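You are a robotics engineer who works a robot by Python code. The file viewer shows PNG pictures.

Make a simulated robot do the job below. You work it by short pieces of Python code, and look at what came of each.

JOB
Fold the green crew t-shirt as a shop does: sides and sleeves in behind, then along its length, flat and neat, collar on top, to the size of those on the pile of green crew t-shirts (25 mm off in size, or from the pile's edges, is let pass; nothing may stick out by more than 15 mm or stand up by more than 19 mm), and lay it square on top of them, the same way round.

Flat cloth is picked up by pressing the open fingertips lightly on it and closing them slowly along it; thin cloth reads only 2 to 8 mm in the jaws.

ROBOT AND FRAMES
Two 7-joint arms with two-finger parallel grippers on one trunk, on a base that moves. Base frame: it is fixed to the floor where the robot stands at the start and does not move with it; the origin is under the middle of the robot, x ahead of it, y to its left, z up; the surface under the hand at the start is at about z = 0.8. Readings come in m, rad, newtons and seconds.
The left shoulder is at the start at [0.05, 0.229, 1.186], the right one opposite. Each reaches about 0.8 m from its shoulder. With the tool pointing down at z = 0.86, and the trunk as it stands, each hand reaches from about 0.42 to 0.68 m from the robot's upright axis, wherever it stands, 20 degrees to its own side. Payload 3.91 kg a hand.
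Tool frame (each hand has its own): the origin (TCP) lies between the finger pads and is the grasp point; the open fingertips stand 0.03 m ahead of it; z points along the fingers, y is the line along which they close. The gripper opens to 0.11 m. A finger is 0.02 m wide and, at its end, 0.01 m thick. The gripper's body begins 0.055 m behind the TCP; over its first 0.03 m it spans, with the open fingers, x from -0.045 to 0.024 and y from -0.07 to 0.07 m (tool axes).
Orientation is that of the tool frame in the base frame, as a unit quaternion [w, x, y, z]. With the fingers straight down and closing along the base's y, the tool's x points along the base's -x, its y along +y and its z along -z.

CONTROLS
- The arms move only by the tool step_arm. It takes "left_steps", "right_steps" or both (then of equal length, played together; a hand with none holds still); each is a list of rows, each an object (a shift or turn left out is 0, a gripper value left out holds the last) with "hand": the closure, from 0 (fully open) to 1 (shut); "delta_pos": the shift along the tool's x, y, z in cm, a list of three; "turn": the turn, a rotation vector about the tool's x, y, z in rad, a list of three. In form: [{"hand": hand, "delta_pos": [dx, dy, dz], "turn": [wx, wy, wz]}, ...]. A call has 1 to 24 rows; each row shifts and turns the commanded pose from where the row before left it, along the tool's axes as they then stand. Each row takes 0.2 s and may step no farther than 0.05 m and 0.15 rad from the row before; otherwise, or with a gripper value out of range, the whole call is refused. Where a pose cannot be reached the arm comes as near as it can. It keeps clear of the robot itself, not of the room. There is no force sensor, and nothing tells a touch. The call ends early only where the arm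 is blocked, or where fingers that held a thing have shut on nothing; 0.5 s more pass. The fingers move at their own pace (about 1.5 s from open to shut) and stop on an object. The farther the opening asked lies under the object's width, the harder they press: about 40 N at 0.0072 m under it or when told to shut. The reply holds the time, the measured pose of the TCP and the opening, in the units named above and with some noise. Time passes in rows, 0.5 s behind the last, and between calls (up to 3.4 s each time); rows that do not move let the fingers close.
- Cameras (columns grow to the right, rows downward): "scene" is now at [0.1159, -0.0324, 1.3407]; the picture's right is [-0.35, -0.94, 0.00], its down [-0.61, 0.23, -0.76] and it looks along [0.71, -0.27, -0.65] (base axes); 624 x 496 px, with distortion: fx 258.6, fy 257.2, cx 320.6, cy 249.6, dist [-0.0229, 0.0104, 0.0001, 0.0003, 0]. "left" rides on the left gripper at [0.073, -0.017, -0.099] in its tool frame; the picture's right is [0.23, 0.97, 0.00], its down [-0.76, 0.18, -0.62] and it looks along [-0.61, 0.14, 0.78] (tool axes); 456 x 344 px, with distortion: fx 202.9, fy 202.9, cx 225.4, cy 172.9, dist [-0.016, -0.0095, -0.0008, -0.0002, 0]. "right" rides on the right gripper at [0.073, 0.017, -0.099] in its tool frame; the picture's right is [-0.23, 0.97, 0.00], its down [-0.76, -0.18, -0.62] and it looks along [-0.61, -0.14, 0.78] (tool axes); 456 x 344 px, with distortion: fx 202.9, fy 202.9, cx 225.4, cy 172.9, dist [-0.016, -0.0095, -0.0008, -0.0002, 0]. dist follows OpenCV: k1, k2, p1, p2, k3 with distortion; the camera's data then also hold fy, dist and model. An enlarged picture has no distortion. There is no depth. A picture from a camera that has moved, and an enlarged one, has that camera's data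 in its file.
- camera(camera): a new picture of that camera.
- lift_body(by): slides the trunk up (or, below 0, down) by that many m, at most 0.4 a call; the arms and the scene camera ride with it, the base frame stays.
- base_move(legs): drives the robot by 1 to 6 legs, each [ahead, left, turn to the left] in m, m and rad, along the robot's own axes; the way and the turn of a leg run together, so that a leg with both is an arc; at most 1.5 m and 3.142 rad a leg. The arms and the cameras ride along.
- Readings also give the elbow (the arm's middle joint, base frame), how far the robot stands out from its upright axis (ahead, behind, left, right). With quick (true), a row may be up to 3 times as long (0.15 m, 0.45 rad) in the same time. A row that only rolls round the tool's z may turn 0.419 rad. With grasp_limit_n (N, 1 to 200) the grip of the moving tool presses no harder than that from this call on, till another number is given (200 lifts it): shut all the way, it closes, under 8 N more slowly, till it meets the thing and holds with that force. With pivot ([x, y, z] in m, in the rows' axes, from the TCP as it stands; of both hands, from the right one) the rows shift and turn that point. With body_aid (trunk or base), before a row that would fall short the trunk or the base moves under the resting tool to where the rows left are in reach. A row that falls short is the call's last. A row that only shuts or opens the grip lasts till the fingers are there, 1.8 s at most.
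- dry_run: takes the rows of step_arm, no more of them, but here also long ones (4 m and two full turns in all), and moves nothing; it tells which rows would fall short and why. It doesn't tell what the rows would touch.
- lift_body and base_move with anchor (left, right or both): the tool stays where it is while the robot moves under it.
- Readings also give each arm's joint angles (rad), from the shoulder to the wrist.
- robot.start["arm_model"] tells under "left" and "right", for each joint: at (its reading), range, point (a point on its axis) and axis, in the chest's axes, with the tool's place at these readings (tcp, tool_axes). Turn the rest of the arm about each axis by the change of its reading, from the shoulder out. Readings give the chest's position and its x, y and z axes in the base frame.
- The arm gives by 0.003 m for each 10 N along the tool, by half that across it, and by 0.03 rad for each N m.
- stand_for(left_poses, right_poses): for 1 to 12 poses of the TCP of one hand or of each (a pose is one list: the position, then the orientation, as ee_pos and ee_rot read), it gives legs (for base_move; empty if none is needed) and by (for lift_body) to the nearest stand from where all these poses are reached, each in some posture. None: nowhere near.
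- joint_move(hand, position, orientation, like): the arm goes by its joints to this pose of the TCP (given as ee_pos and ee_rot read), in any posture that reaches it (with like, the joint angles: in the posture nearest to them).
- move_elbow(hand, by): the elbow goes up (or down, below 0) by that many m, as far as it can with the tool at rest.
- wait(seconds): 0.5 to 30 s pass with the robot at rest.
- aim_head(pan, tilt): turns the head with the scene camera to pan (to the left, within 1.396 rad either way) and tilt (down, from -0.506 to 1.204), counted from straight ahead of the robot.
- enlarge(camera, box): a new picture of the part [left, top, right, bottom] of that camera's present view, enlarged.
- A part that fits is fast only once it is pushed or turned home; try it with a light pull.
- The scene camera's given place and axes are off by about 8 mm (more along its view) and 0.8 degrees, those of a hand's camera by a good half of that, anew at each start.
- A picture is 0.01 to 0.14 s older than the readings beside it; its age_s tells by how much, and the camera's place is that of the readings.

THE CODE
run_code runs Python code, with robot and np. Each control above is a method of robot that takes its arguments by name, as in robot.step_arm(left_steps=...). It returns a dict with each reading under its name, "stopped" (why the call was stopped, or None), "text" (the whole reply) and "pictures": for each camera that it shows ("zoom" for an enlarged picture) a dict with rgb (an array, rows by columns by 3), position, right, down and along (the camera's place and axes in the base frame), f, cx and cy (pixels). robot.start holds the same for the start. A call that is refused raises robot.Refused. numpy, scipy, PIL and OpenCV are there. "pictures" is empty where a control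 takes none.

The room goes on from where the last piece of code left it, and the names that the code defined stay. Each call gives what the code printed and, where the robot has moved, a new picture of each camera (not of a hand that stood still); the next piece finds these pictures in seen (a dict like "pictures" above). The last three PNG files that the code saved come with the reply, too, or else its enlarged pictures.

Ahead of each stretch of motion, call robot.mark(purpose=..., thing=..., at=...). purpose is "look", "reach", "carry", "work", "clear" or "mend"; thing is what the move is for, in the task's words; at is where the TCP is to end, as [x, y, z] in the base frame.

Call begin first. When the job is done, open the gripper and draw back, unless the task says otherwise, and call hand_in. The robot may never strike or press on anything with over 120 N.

Request:
begin()

```text
The code runs in /workdir/runs/start0.
time: 0.0
left_ee_pos: [0.3467, -0.0466, 1.0659]
left_ee_rot: [0.003, 0.0, 1.0, 0.003]
left_width: 0.11
left_joint angles: [1.71, 0.138, -1.484, 1.799, -1.415, 1.649, -1.468]
left_elbow: [0.3561, 0.2521, 1.2311]
right_ee_pos: [0.3197, -0.428, 1.1344]
right_ee_rot: [0.004, -0.002, 1.0, 0.002]
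right_width: 0.11
right_joint angles: [0.892, 1.559, -0.408, 2.007, -1.361, 2.0, -2.653]
right_elbow: [0.0709, -0.5389, 1.193]
trunk travel left (down, up): [-0.406, 0.097]
robot x, y, heading: [-0.0027, -0.0003, 0.003]
stands out: [0.41, 0.3, 0.31, 0.6]
chest position: [-0.0001, -0.0, 1.1863]
chest axes: [[1.0, 0.0, 0.0], [0.0, 1.0, 0.0], [0.0, 0.0, 1.0]]
head pan, tilt: [-0.358, 0.712]
at 0 s; pictures: scene, right, left
```

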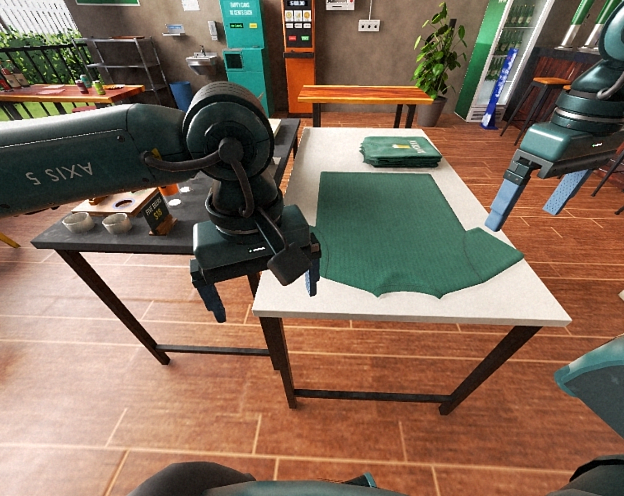

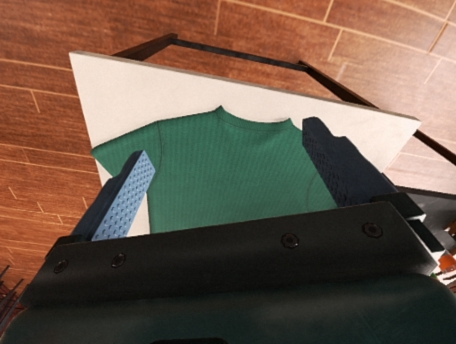

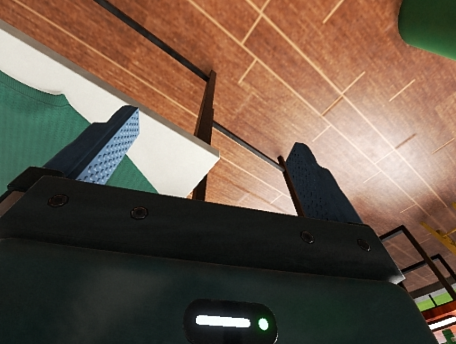

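```python
import pprint
from PIL import Image
s=robot.start
for k,v in s.items():
    if k=='pictures':
        for c,p in v.items():
            print(c,{kk:(vv if kk!='rgb' else vv.shape) for kk,vv in p.items()})
    elif k!='text': print(k,v)
r=robot.enlarge(camera='scene',box=[340,115,470,185])
print({k:v for k,v in r['pictures']['zoom'].items() if k!='rgb'}, r['pictures']['zoom']['rgb'].shape)
zp=r['pictures']['zoom']
r=robot.enlarge(camera='scene',box=[240,110,590,340])
zs=r['pictures']['zoom']
```

```text
stopped None
time 0.0
left_ee_pos [0.3467, -0.0466, 1.0659]
left_ee_rot [0.003, 0.0, 1.0, 0.003]
left_width 0.11
left_joint angles [1.71, 0.138, -1.484, 1.799, -1.415, 1.649, -1.468]
left_elbow [0.3561, 0.2521, 1.2311]
right_ee_pos [0.3197, -0.428, 1.1344]
right_ee_rot [0.004, -0.002, 1.0, 0.002]
right_width 0.11
right_joint angles [0.892, 1.559, -0.408, 2.007, -1.361, 2.0, -2.653]
right_elbow [0.0709, -0.5389, 1.193]
trunk travel left (down, up) [-0.406, 0.097]
robot x, y, heading [-0.0027, -0.0003, 0.003]
stands out [0.41, 0.3, 0.31, 0.6]
chest position [-0.0001, -0.0, 1.1863]
chest axes [[1.0, 0.0, 0.0], [0.0, 1.0, 0.0], [0.0, 0.0, 1.0]]
head pan, tilt [-0.358, 0.712]
scene {'position': array([ 0.1159, -0.0324,  1.3407]), 'right': array([-0.3502, -0.9367,  0.    ]), 'down': array([-0.6119,  0.2288, -0.7571]), 'along': array([ 0.7092, -0.2652, -0.6532]), 'f': 258.6, 'cx': 320.6, 'cy': 249.6, 'fy': 257.2, 'dist': array([-0.0229,  0.0104,  0.0001,  0.0003,  0.    ]), 'model': 'radial', 'age_s': 0.046, 'rgb': (496, 624, 3)}
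right {'position': array([ 0.2452, -0.4109,  1.2324]), 'right': array([0.2255, 0.9742, 0.0051]), 'down': array([ 0.7561, -0.1783,  0.6297]), 'along': array([ 0.6144, -0.1382, -0.7768]), 'f': 202.9, 'cx': 225.4, 'cy': 172.9, 'fy': 202.9, 'dist': array([-0.016 , -0.0095, -0.0008, -0.0002,  0.    ]), 'model': 'radial', 'age_s': 0.038, 'rgb': (344, 456, 3)}
left {'position': array([ 0.2732, -0.0644,  1.1633]), 'right': array([-0.2271,  0.9739,  0.0034]), 'down': array([0.7578, 0.1745, 0.6287]), 'along': array([ 0.6117,  0.1452, -0.7777]), 'f': 202.9, 'cx': 225.4, 'cy': 172.9, 'fy': 202.9, 'dist': array([-0.016 , -0.0095, -0.0008, -0.0002,  0.    ]), 'model': 'radial', 'age_s': 0.038, 'rgb': (344, 456, 3)}
arm_model {'left': {'at': [1.7113, 0.13875, -1.48266, 1.79996, -1.41599, 1.64846, -1.468], 'range': [[-1.15192, 2.96706], [-0.40143, 2.56563], [-2.56563, 2.56563], [0.03491, 2.51327], [-2.86234, 2.86234], [-2.00713, 2.00713], [-3.00197, 3.00197]], 'point': [[0.05, 0.1646, 0.0], [0.05, 0.229, 0.0], [0.1412, 0.2419, 0.0129], [0.3565, 0.2521, 0.0451], [0.3664, 0.1551, 0.0552], [0.3455, -0.0473, 0.0699], [0.3459, -0.047, 0.0149]], 'axis': [[0.0, -1.0, 0.0], [-0.14, 0.0, 0.9902], [-0.9806, -0.1383, -0.1386], [0.1515, -0.0872, -0.9846], [0.102, 0.9922, -0.0721], [0.9948, -0.1019, 0.0055], [-0.0061, -0.005, 1.0]], 'slides': [False, False, False, False, False, False, False], 'tcp': [0.3467, -0.0464, -0.1201], 'tool_axes': [[-1.0, -0.0008, -0.0061], [-0.0008, 1.0, 0.005], [0.0061, 0.005, -1.0]]}, 'right': {'at': [0.89221, 1.55788, -0.40823, 2.00748, -1.36153, 2.00032, -2.65307], 'range': [[-1.15192, 2.96706], [-0.40143, 2.56563], [-2.56563, 2.56563], [0.03491, 2.51327], [-2.86234, 2.86234], [-2.00713, 2.00713], [-3.00197, 3.00197]], 'point': [[0.05, -0.1646, 0.0], [0.05, -0.229, 0.0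], [0.0509, -0.322, -0.0008], [0.0708, -0.5389, 0.0068], [0.1551, -0.5159, 0.0514], [0.3178, -0.4287, 0.1381], [0.3183, -0.4285, 0.0831]], 'axis': [[0.0, -1.0, 0.0], [-0.6277, 0.0, -0.7785], [0.0101, -0.9999, -0.0081], [-0.4653, -0.0119, 0.8851], [0.7978, 0.4275, 0.4251], [-0.4717, 0.8818, -0.0015], [0.0091, 0.0032, -1.0]], 'slides': [False, False, False, False, False, False, False], 'tcp': [0.3196, -0.4281, -0.0519], 'tool_axes': [[-1.0, -0.0027, -0.0091], [-0.0027, 1.0, 0.0032], [0.0091, 0.0032, -1.0]]}}
{'position': array([ 0.1159, -0.0324,  1.3407]), 'right': array([-0.3502, -0.9367,  0.    ]), 'down': array([-0.6119,  0.2288, -0.7571]), 'along': array([ 0.7092, -0.2652, -0.6532]), 'f': 1227.4, 'cx': -92.2, 'cy': 727.0, 'age_s': 0.046} (497, 624, 3)
at 0 s; pictures: 002_zoom.png, 003_zoom.png
```

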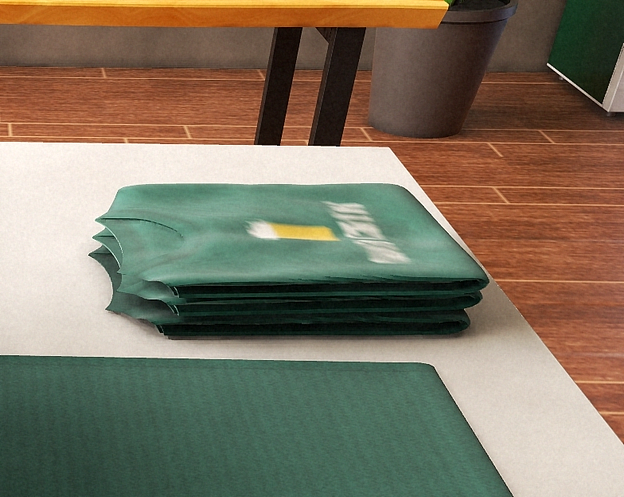

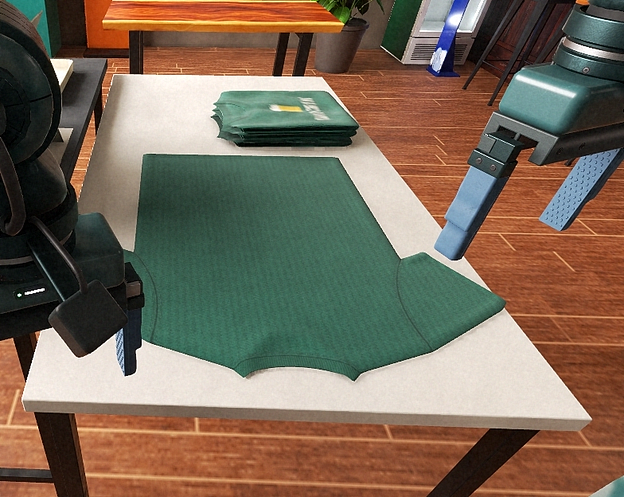

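```python
import cv2
from scipy.spatial.transform import Rotation as Rot
def K(p): return np.array([[p['f'],0,p['cx']],[0,p.get('fy',p['f']),p['cy']],[0,0,1.]])
def D(p): return np.array(p.get('dist',[0,0,0,0,0]),float)
def Rm(p):
    M=np.array([p['right'],p['down'],p['along']],float).T
    u,_,vt=np.linalg.svd(M); return u@vt
def ray(p,uv):
    n=cv2.undistortPoints(np.array(uv,float).reshape(-1,1,2),K(p),D(p)).reshape(-1,2)
    d=np.c_[n,np.ones(len(n))]@Rm(p).T
    return d/np.linalg.norm(d,axis=1)[:,None]
def onz(p,uv,z):
    d=ray(p,uv); t=(z-p['position'][2])/d[:,2]
    return p['position']+d*t[:,None]
def proj(p,P):
    P=np.array(P,float).reshape(-1,3)
    c=(P-p['position'])@Rm(p)
    uv,_=cv2.projectPoints(c,np.zeros(3),np.zeros(3),K(p),D(p))
    uv=uv.reshape(-1,2); uv[c[:,2]<0.01]=-1e4
    uv[np.hypot(c[:,0],c[:,1])>2.0*np.abs(c[:,2])]=-1e4
    return uv
def tri(obs):
    A=np.zeros((3,3));b=np.zeros(3)
    L=[]
    for p,uv in obs:
        d=ray(p,uv)[0];M=np.eye(3)-np.outer(d,d);A+=M;b+=M@p['position'];L.append((M,p['position']))
    X=np.linalg.solve(A,b)
    return X,[float(np.linalg.norm(M@(X-o))) for M,o in L]
def save(p,name,sc=1):
    im=Image.fromarray(p['rgb'])
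    if sc!=1: im=im.resize((int(im.width*sc),int(im.height*sc)),Image.LANCZOS)
    im.save(name)
S0=robot.start['pictures']
r=robot.enlarge(camera='right',box=[50,20,440,250]); zr=r['pictures']['zoom']
r=robot.enlarge(camera='left',box=[0,20,240,220]); zl=r['pictures']['zoom']
r=robot.enlarge(camera='scene',box=[240,200,420,340]); zs1=r['pictures']['zoom']
print(tri([(S0['scene'],[571,320]),(S0['right'],[69,52])]))
print(tri([(S0['scene'],[252,310]),(S0['right'],[421,120]),(S0['left'],[219,156])]))
print(tri([(S0['scene'],[378,296]),(S0['right'],[289,117]),(S0['left'],[63,92])]))
print(tri([(S0['scene'],[440,298]),(S0['right'],[220,105])]))
print(tri([(S0['scene'],[524,257]),(S0['right'],[92,150])]))
```

```text
(array([ 0.23372867, -0.68447717,  0.83617282]), [0.0034240717836028734, 0.003424071783602988])
(array([ 0.52894227, -0.01448124,  0.80493369]), [0.010714024276501177, 0.004545747479932156, 0.0143890037263348])
(array([ 0.4511044 , -0.31445027,  0.81534443]), [0.009525291555773282, 0.003352797587146704, 0.012747500436982126])
(array([ 0.39097023, -0.45316512,  0.83016842]), [0.0011599585635508496, 0.0011599585635510266])
(array([ 0.40964462, -0.74349312,  0.86172203]), [0.0005108276817024554, 0.0005108276817023587])
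at 0 s; pictures: 004_zoom.png, 005_zoom.png, 006_zoom.png
```

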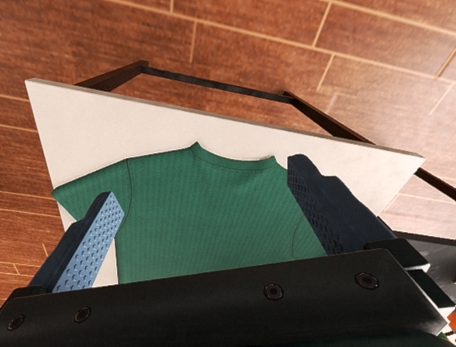

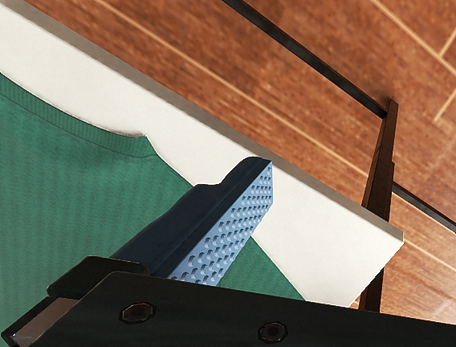

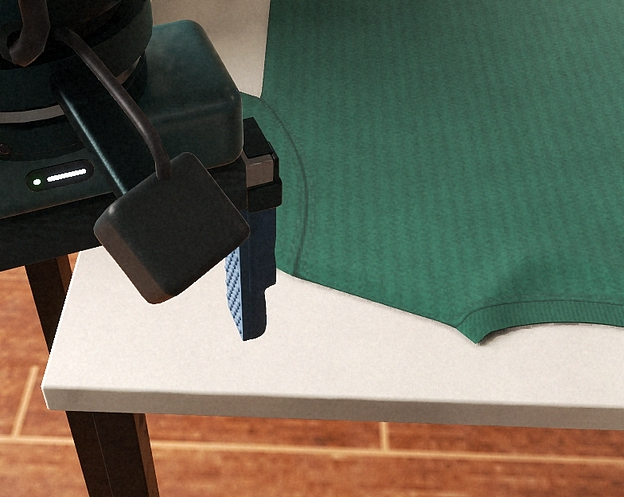

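```python
def topdown(p,z,xr,yr,res=0.002,O=np.zeros(2),th=0,grid=0.1,name=None):
    # image: up = +u (frame x), left = +v (frame y)
    us=np.arange(xr[1],xr[0],-res); vs=np.arange(yr[1],yr[0],-res)
    U,V=np.meshgrid(us,vs,indexing='ij')
    c,s_=np.cos(th),np.sin(th)
    P=np.stack([O[0]+c*U-s_*V,O[1]+s_*U+c*V,np.full_like(U,z)],-1).reshape(-1,3)
    cc=(P-p['position'])@Rm(p)
    x=cc[:,0]/cc[:,2];y=cc[:,1]/cc[:,2];k1,k2,p1,p2,k3=D(p);r2=x*x+y*y
    f=1+k1*r2+k2*r2*r2
    xd=x*f+2*p1*x*y+p2*(r2+2*x*x);yd=y*f+p1*(r2+2*y*y)+2*p2*x*y
    mu=xd*p['f']+p['cx'];mv=yd*p.get('fy',p['f'])+p['cy']
    bad=(cc[:,2]<0.01)|(r2>4);mu[bad]=-10;mv[bad]=-10
    im=cv2.remap(p['rgb'],mu.reshape(U.shape).astype('f4'),mv.reshape(U.shape).astype('f4'),cv2.INTER_CUBIC)
    if grid:
        ov=im.copy()
        for g in np.arange(np.ceil(xr[0]/grid),np.floor(xr[1]/grid)+1)*grid:
            i=int(round((xr[1]-g)/res)); cv2.line(ov,(0,i),(im.shape[1],i),(255,255,0),1)
        for g in np.arange(np.ceil(yr[0]/grid),np.floor(yr[1]/grid)+1)*grid:
            j=int(round((yr[1]-g)/res)); cv2.line(ov,(j,0),(j,im.shape[0]),(255,255,0),1)
        im=cv2.addWeighted(im,0.7,ov,0.3,0)
        for g in np.arange(np.ceil(xr[0]/grid),np.floor(xr[1]/grid)+1)*grid:
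            i=int(round((xr[1]-g)/res)); cv2.putText(im,'%.2f'%g,(2,i-2),0,0.4,(255,0,0),1)
        for g in np.arange(np.ceil(yr[0]/grid),np.floor(yr[1]/grid)+1)*grid:
            j=int(round((yr[1]-g)/res)); cv2.putText(im,'%.2f'%g,(j+2,12),0,0.4,(255,0,0),1)
    if name: Image.fromarray(im).save(name)
    return im
topdown(zs,0.8,(0.1,1.9),(-1.3,0.3),name='td.png')
topdown(S0['right'],0.8,(0.1,1.0),(-1.0,0.1),name='td2.png')
topdown(S0['left'],0.8,(0.1,1.0),(-1.0,0.1),name='td3.png')
print(onz(zs,[[23,399],[591,419],[112,75],[323,78],[143,155],[337,158],[506,303],[422,252],[400,259],[432,351],[354,380],[245,377],[135,252]],0.8))
```

```text
[[ 0.54452642 -0.00939658  0.8       ]
 [ 0.23807189 -0.73459279  0.8       ]
 [ 2.0111747  -0.60592045  0.8       ]
 [ 1.67736517 -1.38188421  0.8       ]
 [ 1.25219059 -0.4566652   0.8       ]
 [ 1.04667041 -0.95081617  0.8       ]
 [ 0.45121494 -0.84237623  0.8       ]
 [ 0.62228493 -0.82383027  0.8       ]
 [ 0.61922623 -0.76439336  0.8       ]
 [ 0.41015243 -0.62951825  0.8       ]
 [ 0.40662384 -0.47520851  0.8       ]
 [ 0.46821685 -0.32649253  0.8       ]
 [ 0.82559889 -0.28005022  0.8       ]]
at 0 s; pictures: td.png, td2.png, td3.png
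```

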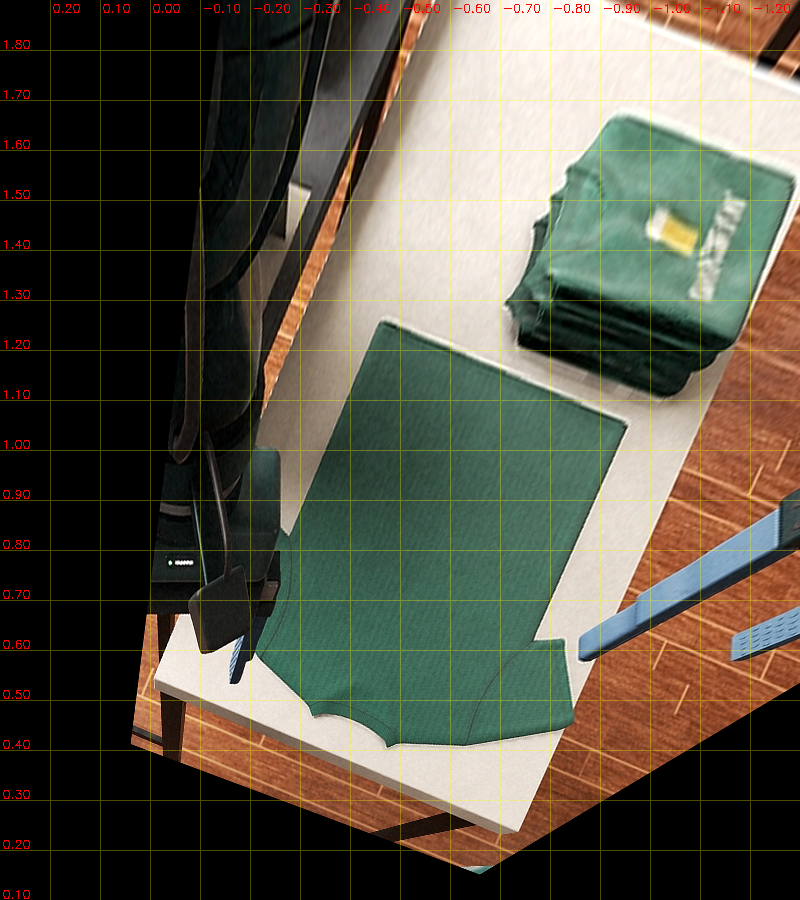

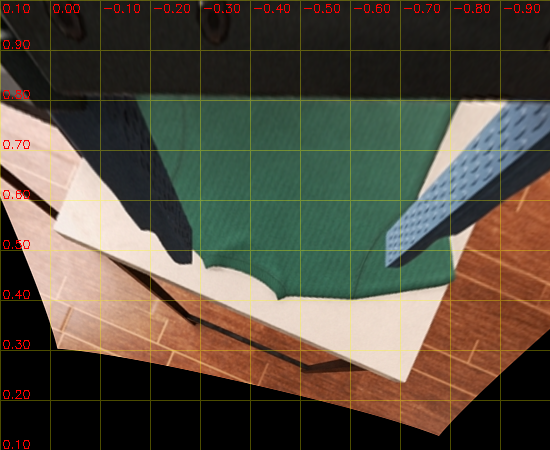

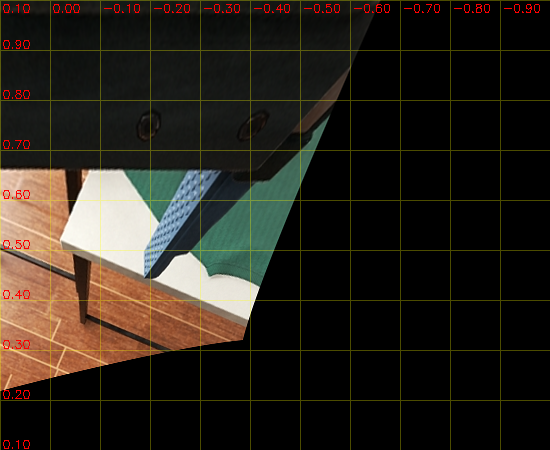

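```python
TO=np.array([0.5445,-0.0094]); TH=np.radians(-22.6)
def toT(P):
    P=np.array(P,float); c,s_=np.cos(TH),np.sin(TH); d=P[...,:2]-TO
    out=P.copy(); out[...,0]=c*d[...,0]+s_*d[...,1]; out[...,1]=-s_*d[...,0]+c*d[...,1]; return out
def toB(P):
    P=np.array(P,float); c,s_=np.cos(TH),np.sin(TH)
    out=P.copy(); out[...,0]=TO[0]+c*P[...,0]-s_*P[...,1]; out[...,1]=TO[1]+s_*P[...,0]+c*P[...,1]; return out
np.set_printoptions(precision=4,suppress=True,linewidth=150)
topdown(S0['scene'],0.8,(-0.6,2.0),(-1.3,1.3),res=0.003,O=TO,th=TH,grid=0.2,name='td.png')
topdown(S0['scene'],0.0,(-1.0,4.0),(-3.0,2.0),res=0.006,O=TO,th=TH,grid=0.5,name='td2.png')
save(S0['scene'],'s.png',2)
print(toT(onz(zs,[[23,399],[591,419],[112,75],[323,78],[143,155],[337,158],[506,303],[422,252],[400,259],[432,351],[354,380],[245,377],[135,252]],0.8)))
print(toT([0,0,0]))
print(toT(onz(S0['scene'],[[292,408],[443,414],[165,364]],0)))
```

```text
[[ 0.      0.      0.8   ]
 [-0.0042 -0.7873  0.8   ]
 [ 1.5833  0.0129  0.8   ]
 [ 1.5733 -0.8317  0.8   ]
 [ 0.8252 -0.141   0.8   ]
 [ 0.8254 -0.6761  0.8   ]
 [ 0.234  -0.8049  0.8   ]
 [ 0.3848 -0.722   0.8   ]
 [ 0.3591 -0.6683  0.8   ]
 [ 0.1143 -0.6241  0.8   ]
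 [ 0.0517 -0.483   0.8   ]
 [ 0.0514 -0.3221  0.8   ]
 [ 0.3635 -0.1418  0.8   ]]
[-0.5063 -0.2006  0.    ]
[[ 0.0281 -0.0375  0.    ]
 [ 0.0272 -0.7322  0.    ]
 [ 0.2085  0.6569  0.    ]]
at 0 s; pictures: td.png, td2.png, s.png
```

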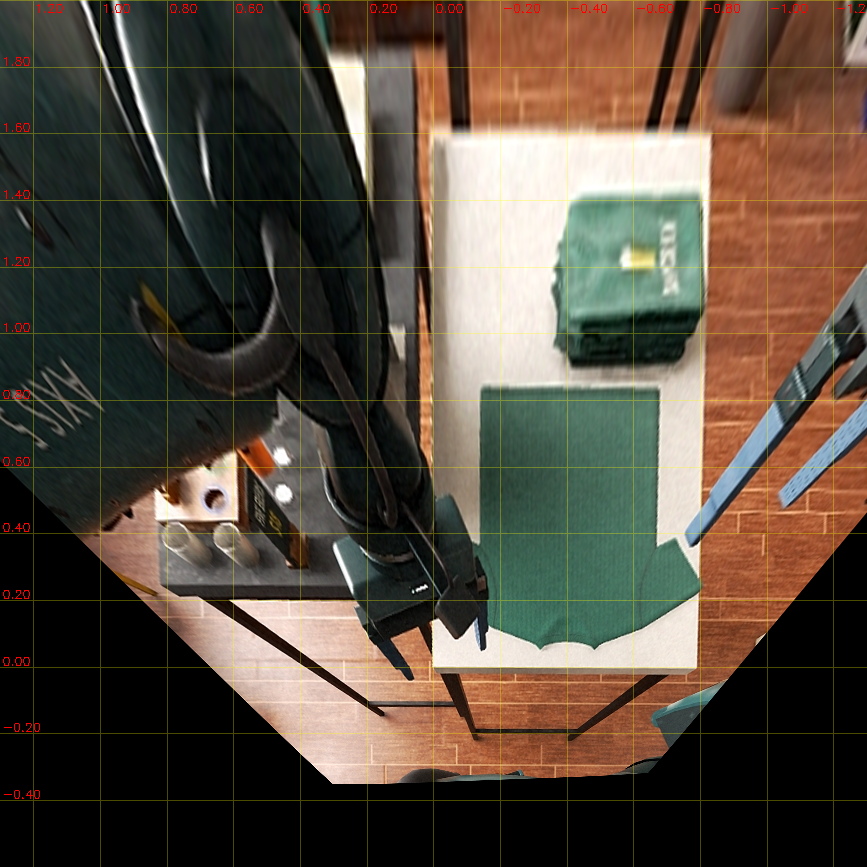

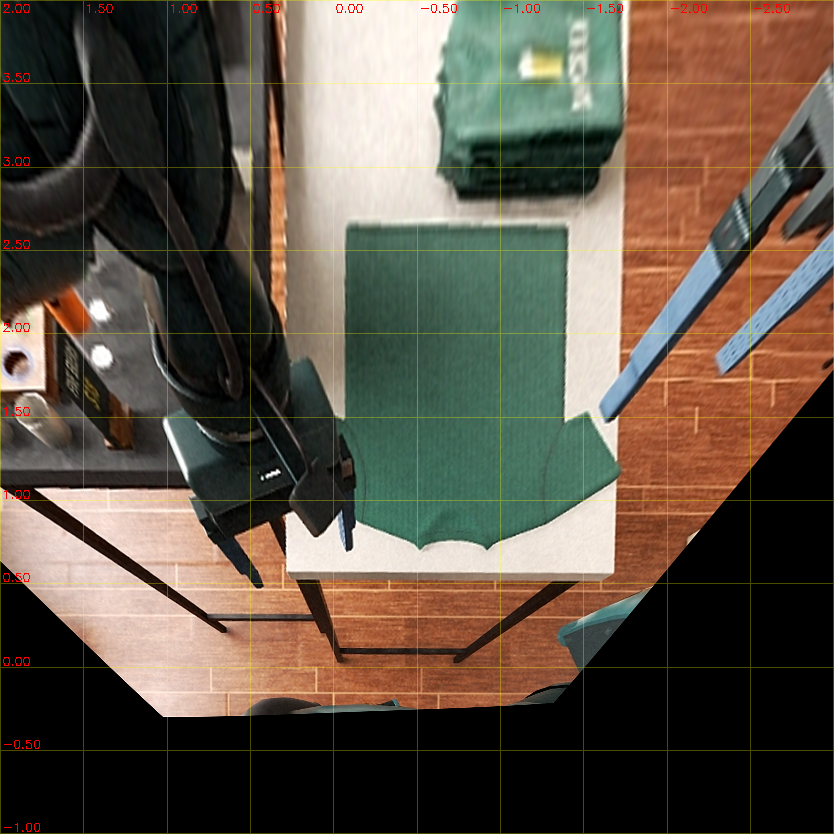

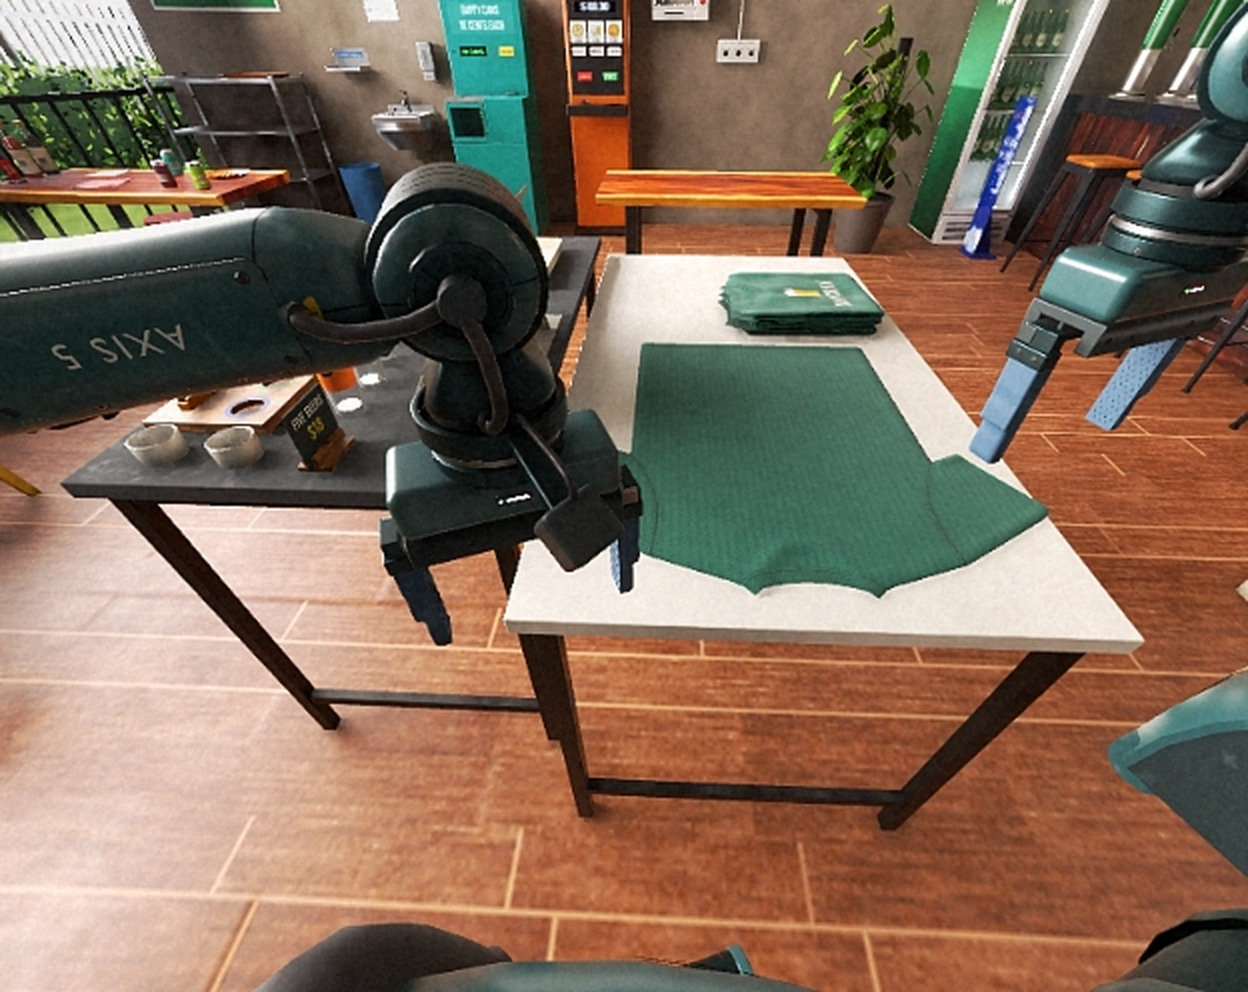

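```python
robot.mark(purpose='look',thing='floor on the right of the table',at=[0.3197,-0.428,1.1344])
r=robot.aim_head(pan=-1.39,tilt=0.75)
print(r['text'])
p=r['pictures'].get('scene') or robot.camera(camera='scene')['pictures']['scene']
S1=p
topdown(p,0.0,(-2.0,2.0),(-3.0,0.5),res=0.005,O=TO,th=TH,grid=0.5,name='td2.png')
```

```text
time: 1.7
left_ee_pos: [0.3467, -0.0466, 1.0659]
left_ee_rot: [0.003, 0.0, 1.0, 0.003]
left_width: 0.11
left_joint angles: [1.71, 0.138, -1.484, 1.799, -1.415, 1.649, -1.468]
left_elbow: [0.3561, 0.2521, 1.2311]
right_ee_pos: [0.3197, -0.428, 1.1344]
right_ee_rot: [0.004, -0.002, 1.0, 0.002]
right_width: 0.11
right_joint angles: [0.892, 1.559, -0.408, 2.007, -1.361, 2.0, -2.653]
right_elbow: [0.0709, -0.5389, 1.193]
trunk travel left (down, up): [-0.406, 0.097]
robot x, y, heading: [-0.0027, -0.0003, 0.003]
stands out: [0.41, 0.3, 0.31, 0.6]
chest position: [-0.0001, -0.0, 1.1863]
chest axes: [[1.0, 0.0, 0.0], [0.0, 1.0, 0.0], [0.0, 0.0, 1.0]]
head pan, tilt: [-1.389, 0.752]
at 2 s; pictures: scene, td2.png
```

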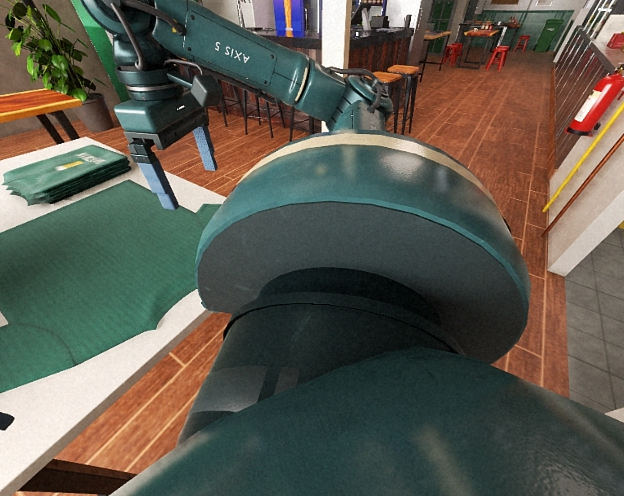

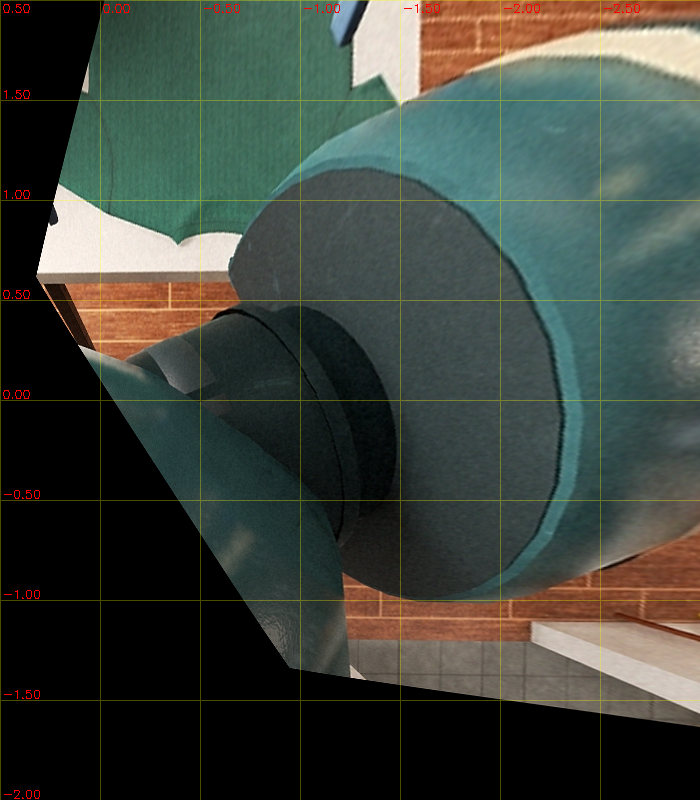

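```python
topdown(S0['right'],0.0,(-2.0,2.0),(-3.0,0.5),res=0.005,O=TO,th=TH,grid=0.5,name='td2.png')
topdown(S1,0.8,(-0.1,1.7),(-1.0,0.2),res=0.002,O=TO,th=TH,grid=0.1,name='td.png')
AM=robot.start['arm_model']
def fk(hand,q,full=False):
    m=AM[hand]; T=np.eye(4); pts=[]
    for i in range(7):
        a=np.array(m['axis'][i]);a/=np.linalg.norm(a);p0=np.array(m['point'][i])
        pts.append(T[:3,:3]@p0+T[:3,3])
        R=Rot.from_rotvec(a*(q[i]-m['at'][i])).as_matrix()
        Ti=np.eye(4);Ti[:3,:3]=R;Ti[:3,3]=p0-R@p0;T=T@Ti
    P=T[:3,:3]@np.array(m['tcp'])+T[:3,3]; R=T[:3,:3]@np.array(m['tool_axes']).T
    return (P,R,np.array(pts)) if full else (P,R)
for h in ['left','right']:
    P,R,pts=fk(h,[0,0,0,0,0,0,0],True); print(h,P,R,pts,sep='\n')
import inspect
print([a for a in dir(robot) if not a.startswith('_')])
```

```text
left
[ 0.0501  0.2289 -0.8   ]
[[-1.     -0.0001  0.0001]
 [-0.0001  1.     -0.0001]
 [-0.0001 -0.0001 -1.    ]]
[[ 0.05    0.1646  0.    ]
 [ 0.05    0.229   0.    ]
 [ 0.05    0.229  -0.093 ]
 [ 0.0701  0.229  -0.31  ]
 [ 0.05    0.229  -0.406 ]
 [ 0.05    0.2291 -0.61  ]
 [ 0.0501  0.229  -0.665 ]]
right
[ 0.0501 -0.229  -0.8   ]
[[-1.     -0.0001 -0.    ]
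 [-0.0001  1.      0.0001]
 [ 0.      0.0001 -1.    ]]
[[ 0.05   -0.1646  0.    ]
 [ 0.05   -0.229   0.    ]
 [ 0.0499 -0.229  -0.093 ]
 [ 0.07   -0.229  -0.31  ]
 [ 0.05   -0.229  -0.4061]
 [ 0.05   -0.229  -0.61  ]
 [ 0.05   -0.229  -0.665 ]]
['Refused', 'start']
at 2 s; pictures: td2.png, td.png
```

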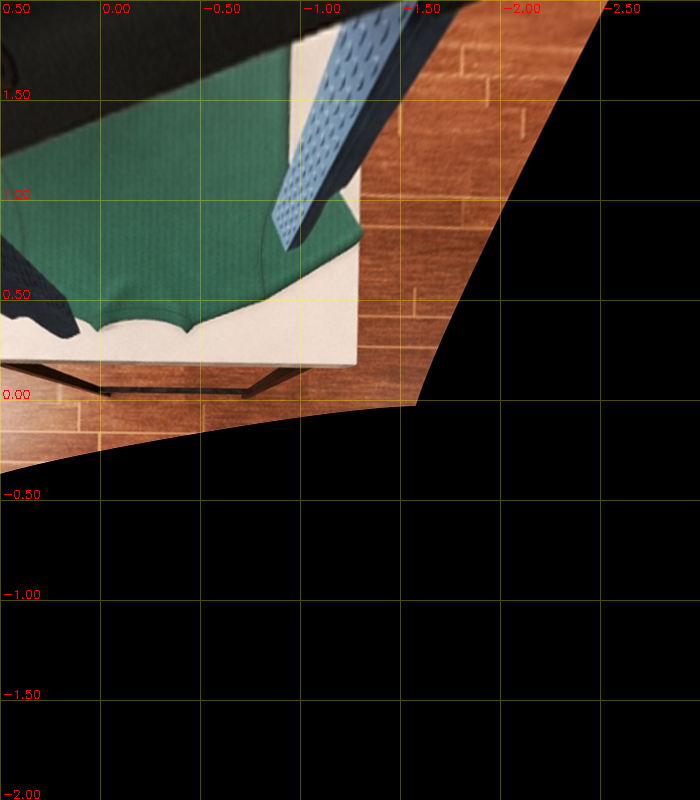

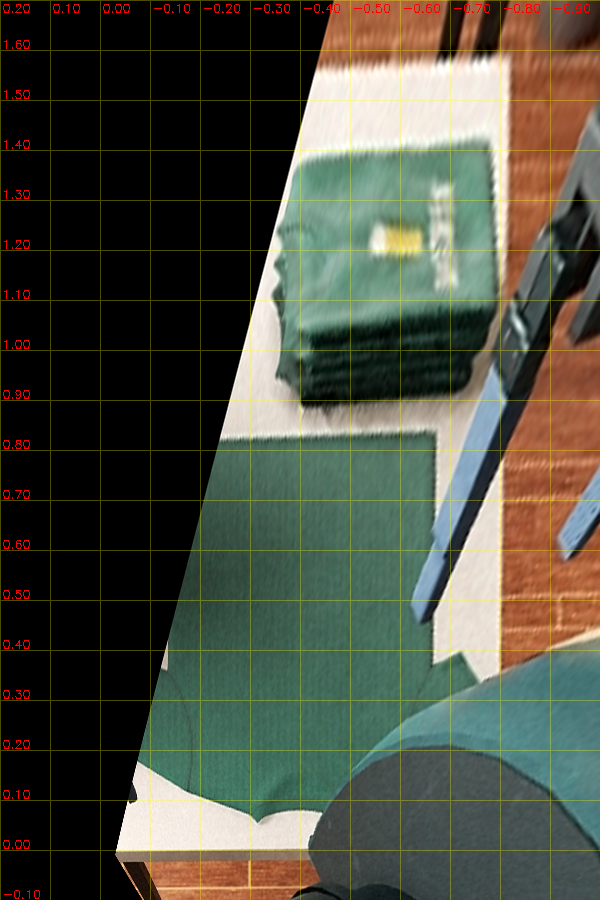

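```python
from scipy.optimize import least_squares
def toolR(yaw=0,tilt=0,roll=0):
    # fingers down, closing along y; tilt>0: fingertips lean toward +x of the yawed frame; roll about tool z
    R0=np.array([[-1,0,0],[0,1,0],[0,0,-1.]])
    return Rot.from_euler('z',yaw).as_matrix()@Rot.from_euler('y',-tilt).as_matrix()@R0@Rot.from_euler('z',roll).as_matrix()
AX={h:np.array([np.array(a)/np.linalg.norm(a) for a in AM[h]['axis']]) for h in AM}
PT={h:np.array(AM[h]['point']) for h in AM}
def rod(a,t):
    Kx=np.array([[0,-a[2],a[1]],[a[2],0,-a[0]],[-a[1],a[0],0]]);return np.eye(3)+np.sin(t)*Kx+(1-np.cos(t))*Kx@Kx
def fkj(h,q):
    R=np.eye(3);t=np.zeros(3);ax=[];pt=[]
    for i in range(7):
        ax.append(R@AX[h][i]);pt.append(R@PT[h][i]+t)
        Ri=rod(AX[h][i],q[i]-AM[h]['at'][i]);t=R@(PT[h][i]-Ri@PT[h][i])+t;R=R@Ri
    P=R@np.array(AM[h]['tcp'])+t;Rt=R@np.array(AM[h]['tool_axes']).T
    ax=np.array(ax);pt=np.array(pt)
    J=np.r_[np.cross(ax,P-pt).T,ax.T]
    return P,Rt,J,pt
def ik(h,P,R,q0,it=80,mar=0.05):
    rg=np.array(AM[h]['range']);lo=rg[:,0]+mar;hi=rg[:,1]-mar;q=np.clip(np.array(q0,float),lo,hi)
    W=np.array([1,1,1,.3,.3,.3])
    for _ in range(it):
        p,Rt,J,pt=fkj(h,q);e=np.r_[P-p,cv2.Rodrigues(R@Rt.T)[0].ravel()]*W
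        if np.linalg.norm(e)<3e-4:break
        Jw=J*W[:,None];free=np.ones(7)
        for k in range(3):
            Jf=Jw*free;dq=Jf.T@np.linalg.solve(Jf@Jf.T+3e-4*np.eye(6),e)
            hit=((q<=lo+1e-6)&(dq<0))|((q>=hi-1e-6)&(dq>0))
            if not hit.any():break
            free[hit]=0
        dq*=min(1,0.3/np.abs(dq).max());q=np.clip(q+dq,lo,hi)
    return q,np.linalg.norm(e),pt
qL=np.array(s['left_joint angles']);qR=np.array(s['right_joint angles'])
seeds=[qL,qR,np.array([0.5,0.8,-0.5,1.5,-0.8,1.0,-1.0]),np.array([1,1,-1,1.5,-1.4,1.5,1.0])]
for zc in [1.283,1.186,1.1]:
  for tilt in [-0.5,0,0.5]:
    ok=[]
    for x in np.arange(0.1,0.86,0.05):
        best=min(ik('left',np.array([x,0.27,0.83-zc]),toolR(0,tilt),q0,it=60)[1] for q0 in seeds[1:3])
        if best<1e-3: ok.append(round(x,2))
    print(zc,tilt,ok)
```

```text
1.283 -0.5 [np.float64(0.1), np.float64(0.15), np.float64(0.2), np.float64(0.25), np.float64(0.3), np.float64(0.35), np.float64(0.4), np.float64(0.45)]
1.283 0 [np.float64(0.15), np.float64(0.2), np.float64(0.25), np.float64(0.3), np.float64(0.35), np.float64(0.4), np.float64(0.45), np.float64(0.5), np.float64(0.55)]
1.283 0.5 [np.float64(0.45), np.float64(0.5), np.float64(0.55), np.float64(0.6), np.float64(0.65)]
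1.186 -0.5 [np.float64(0.15), np.float64(0.2), np.float64(0.25), np.float64(0.3), np.float64(0.35), np.float64(0.4), np.float64(0.45), np.float64(0.5)]
1.186 0 [np.float64(0.25), np.float64(0.3), np.float64(0.35), np.float64(0.4), np.float64(0.45), np.float64(0.5), np.float64(0.55), np.float64(0.6)]
1.186 0.5 [np.float64(0.35), np.float64(0.4), np.float64(0.45), np.float64(0.5), np.float64(0.55), np.float64(0.6), np.float64(0.65), np.float64(0.7)]
1.1 -0.5 [np.float64(0.2), np.float64(0.25), np.float64(0.3), np.float64(0.35), np.float64(0.4), np.float64(0.45), np.float64(0.5), np.float64(0.55)]
1.1 0 [np.float64(0.3), np.float64(0.35), np.float64(0.4), np.float64(0.45), np.float64(0.5), np.float64(0.55), np.float64(0.6)]
1.1 0.5 [np.float64(0.4), np.float64(0.45), np.float64(0.5), np.float64(0.55), np.float64(0.6), np.float64(0.65), np.float64(0.7)]
at 2 s; pictures: none, as the robot has not moved
```

```python
def twist(p0,p1):
    # p=(x,y,heading) in base frame -> constant-twist leg
    d=np.array(p1[:2])-np.array(p0[:2]);a=p1[2]-p0[2]
    c,s_=np.cos(p0[2]+a/2),np.sin(p0[2]+a/2);k=1 if abs(a)<1e-6 else (a/2)/np.sin(a/2)
    return [float(k*(c*d[0]+s_*d[1])),float(k*(-s_*d[0]+c*d[1])),float(a)]
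def standB(u,v,h): 
    b=toB([u,v]);return np.array([b[0],b[1],TH+h])
p0=np.array(r['robot x, y, heading'])
p1=standB(-0.46,-0.95,p0[2]-TH);p2=standB(0.53,-1.2,np.pi/2)
legs=[twist(p0,p1),twist(p1,p2)];print(legs,p2)
robot.mark(purpose='reach',thing='green crew t-shirt',at=[float(x) for x in toB([0.958,-0.88,1.134])])
r=robot.base_move(legs=legs);print(r['stopped'],r['robot x, y, heading'],toT(r['robot x, y, heading'][:2]))
r=robot.aim_head(pan=-0.15,tilt=0.75);print(r['text'])
```

```text
[[-0.24468428327327013, -0.7086429949761668, 2.6020852139652106e-18], [0.36017207506544324, -1.0203919976591245, 1.173351915844178]] [ 0.5726 -1.3209  1.1764]
None [0.5837, -1.3244, 1.174] [ 0.5415 -1.199 ]
time: 19.1
left_ee_pos: [0.7576, -1.0202, 1.066]
left_ee_rot: [0.001, -0.556, 0.831, 0.004]
left_width: 0.11
left_joint angles: [1.71, 0.138, -1.484, 1.799, -1.415, 1.649, -1.468]
left_elbow: [0.486, -0.8968, 1.2311]
right_ee_pos: [1.0999, -1.1918, 1.1343]
right_ee_rot: [0.003, -0.556, 0.831, 0.004]
right_width: 0.11
right_joint angles: [0.892, 1.559, -0.408, 2.007, -1.361, 2.0, -2.653]
right_elbow: [1.1071, -1.4638, 1.193]
trunk travel left (down, up): [-0.406, 0.097]
robot x, y, heading: [0.5838, -1.3244, 1.174]
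stands out: [0.41, 0.3, 0.31, 0.6]
chest position: [0.5818, -1.3225, 1.186]
chest axes: [[0.3836, 0.9235, 0.0], [-0.9235, 0.3836, 0.0], [0.0, 0.0, 1.0]]
head pan, tilt: [-0.148, 0.752]
at 19 s; pictures: scene, right, left
```

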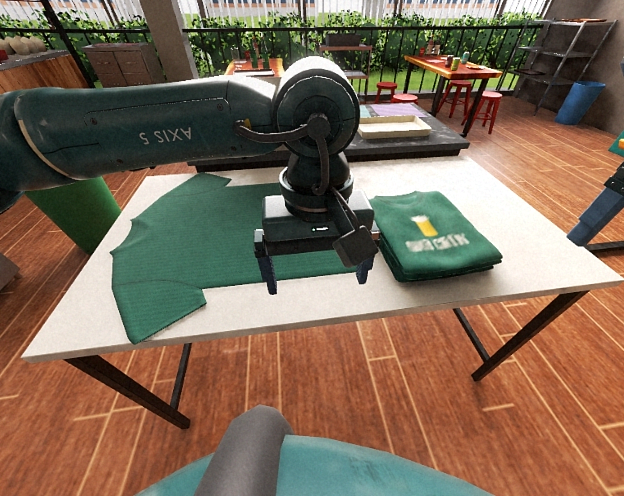

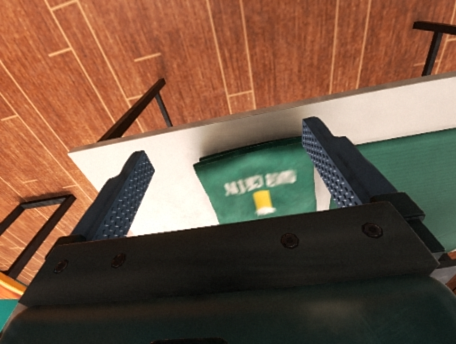

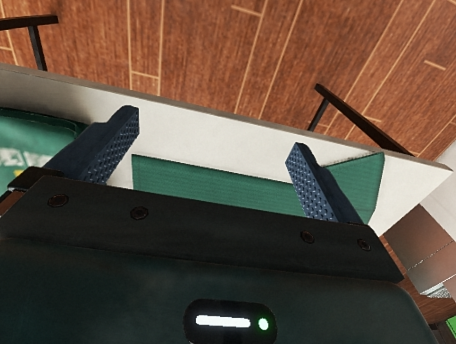

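```python
S2={c:robot.camera(camera=c)['pictures'][c] for c in ['scene','left','right']}
def zoom(c,box): return robot.enlarge(camera=c,box=box)['pictures']['zoom']
Z2p=zoom('scene',[360,175,510,295])
Z2s=zoom('scene',[60,160,300,355])
Z2r=zoom('right',[180,115,340,235])
```

```text
at 19 s; pictures: 016_zoom.png, 017_zoom.png, 018_zoom.png
```

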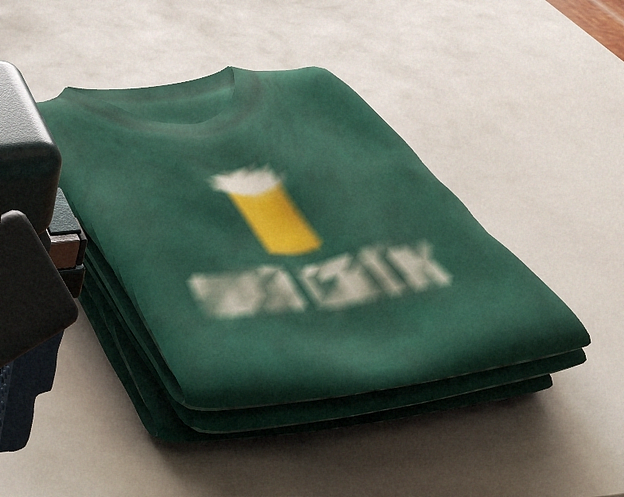

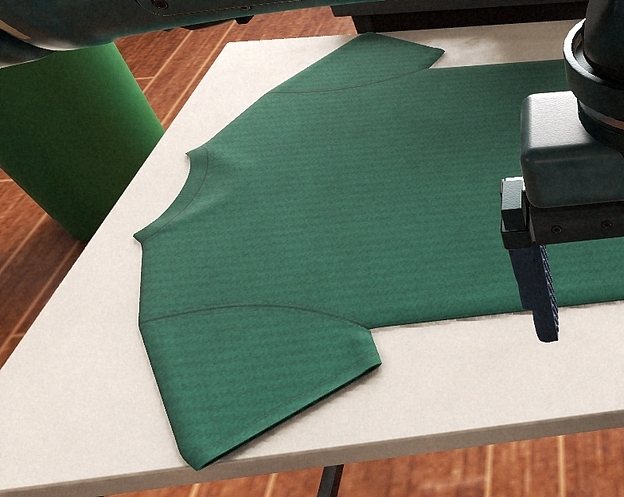

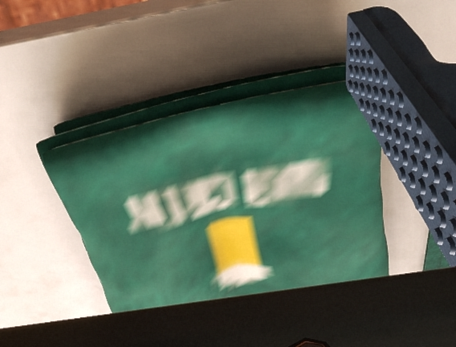

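```python
def tdR(p,z,ur,vr,res=0.0015,grid=0.1,name='td.png'):
    # robot-side view: up=+v, right=+u ; labels: rows v, columns -u
    return topdown(p,z,vr,(-ur[1],-ur[0]),res=res,O=TO,th=TH+np.pi/2,grid=grid,name=name)
tdR(S2['scene'],0.8,(-0.1,1.7),(-0.9,0.1),name='td.png')
tdR(S2['right'],0.8,(-0.1,1.7),(-0.9,0.1),name='td2.png')
tdR(S2['left'],0.8,(-0.1,1.7),(-0.9,0.1),name='td3.png')
```

```text
at 19 s; pictures: td.png, td2.png, td3.png
```

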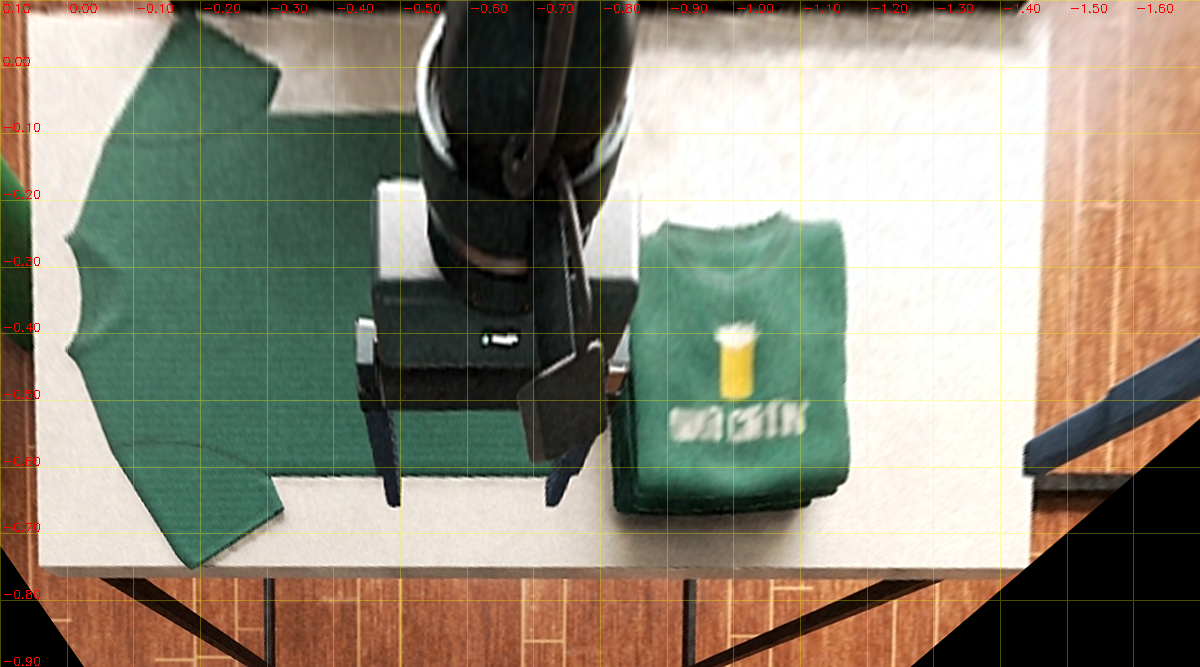

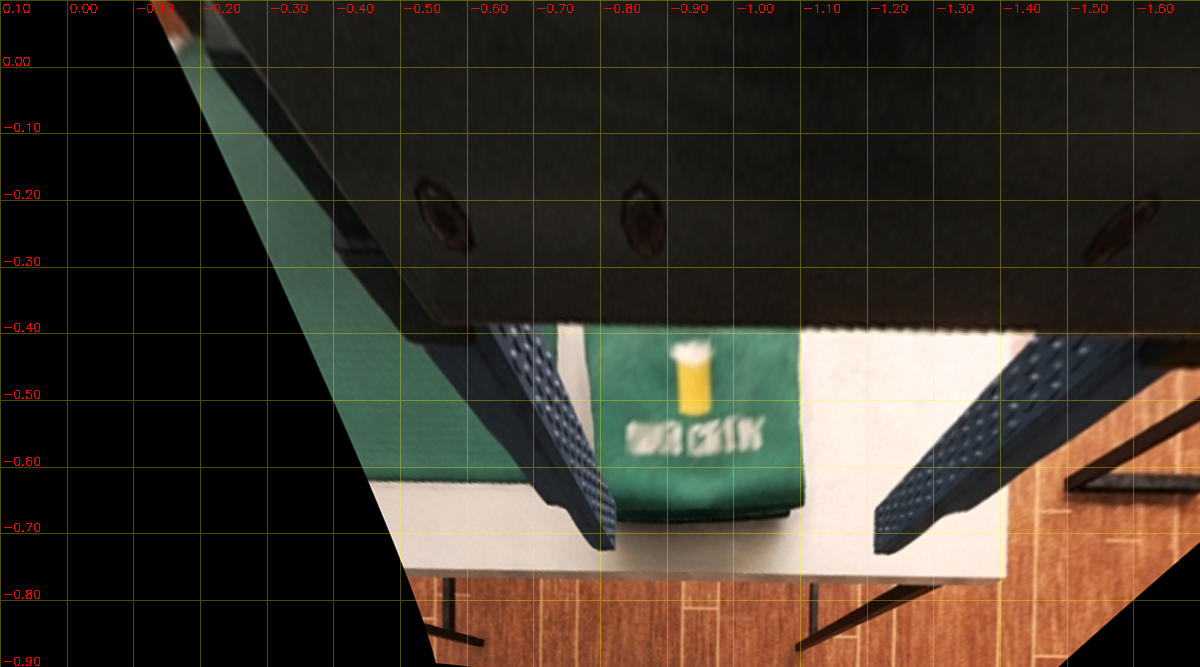

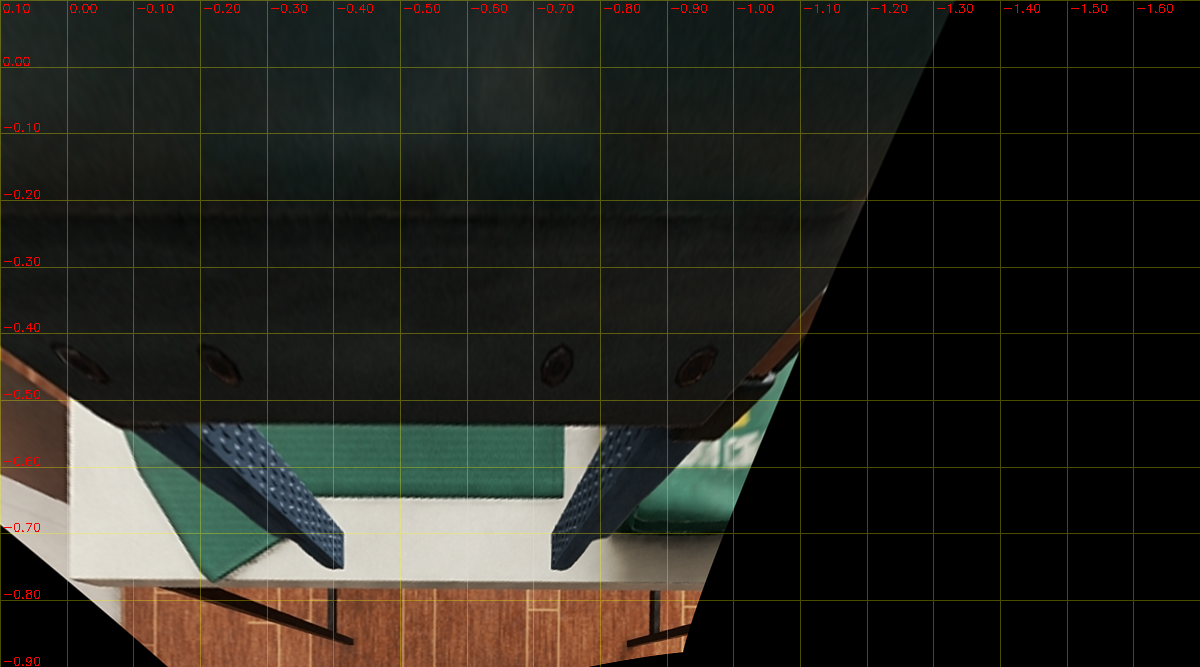

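```python
def montage(items,name='m.png',half=12,sc=8,cols=6):
    tiles=[]
    for lab,p,uv in items:
        M=np.array([[1/sc,0,uv[0]-half],[0,1/sc,uv[1]-half]])
        t=cv2.warpAffine(p['rgb'],M,(2*half*sc,2*half*sc),flags=cv2.INTER_CUBIC|cv2.WARP_INVERSE_MAP)
        c=half*sc
        for d in (-1,1):
            cv2.line(t,(c+d*8,c),(c+d*24,c),(255,0,255),1);cv2.line(t,(c,c+d*8),(c,c+d*24),(255,0,255),1)
        cv2.circle(t,(c,c),1,(255,0,255),-1)
        cv2.putText(t,lab,(3,14),0,0.45,(255,255,0),1);cv2.rectangle(t,(0,0),(2*c-1,2*c-1),(0,0,0),1);tiles.append(t)
    while len(tiles)%cols: tiles.append(np.zeros_like(tiles[0]))
    Image.fromarray(np.vstack([np.hstack(tiles[i:i+cols]) for i in range(0,len(tiles),cols)])).save(name)
Z2a=zoom('scene',[0,290,160,400]);Z2b=zoom('scene',[440,140,624,310]);Z2c=zoom('scene',[230,215,390,310])
```

```text
at 19 s; pictures: 019_zoom.png, 020_zoom.png, 021_zoom.png
```

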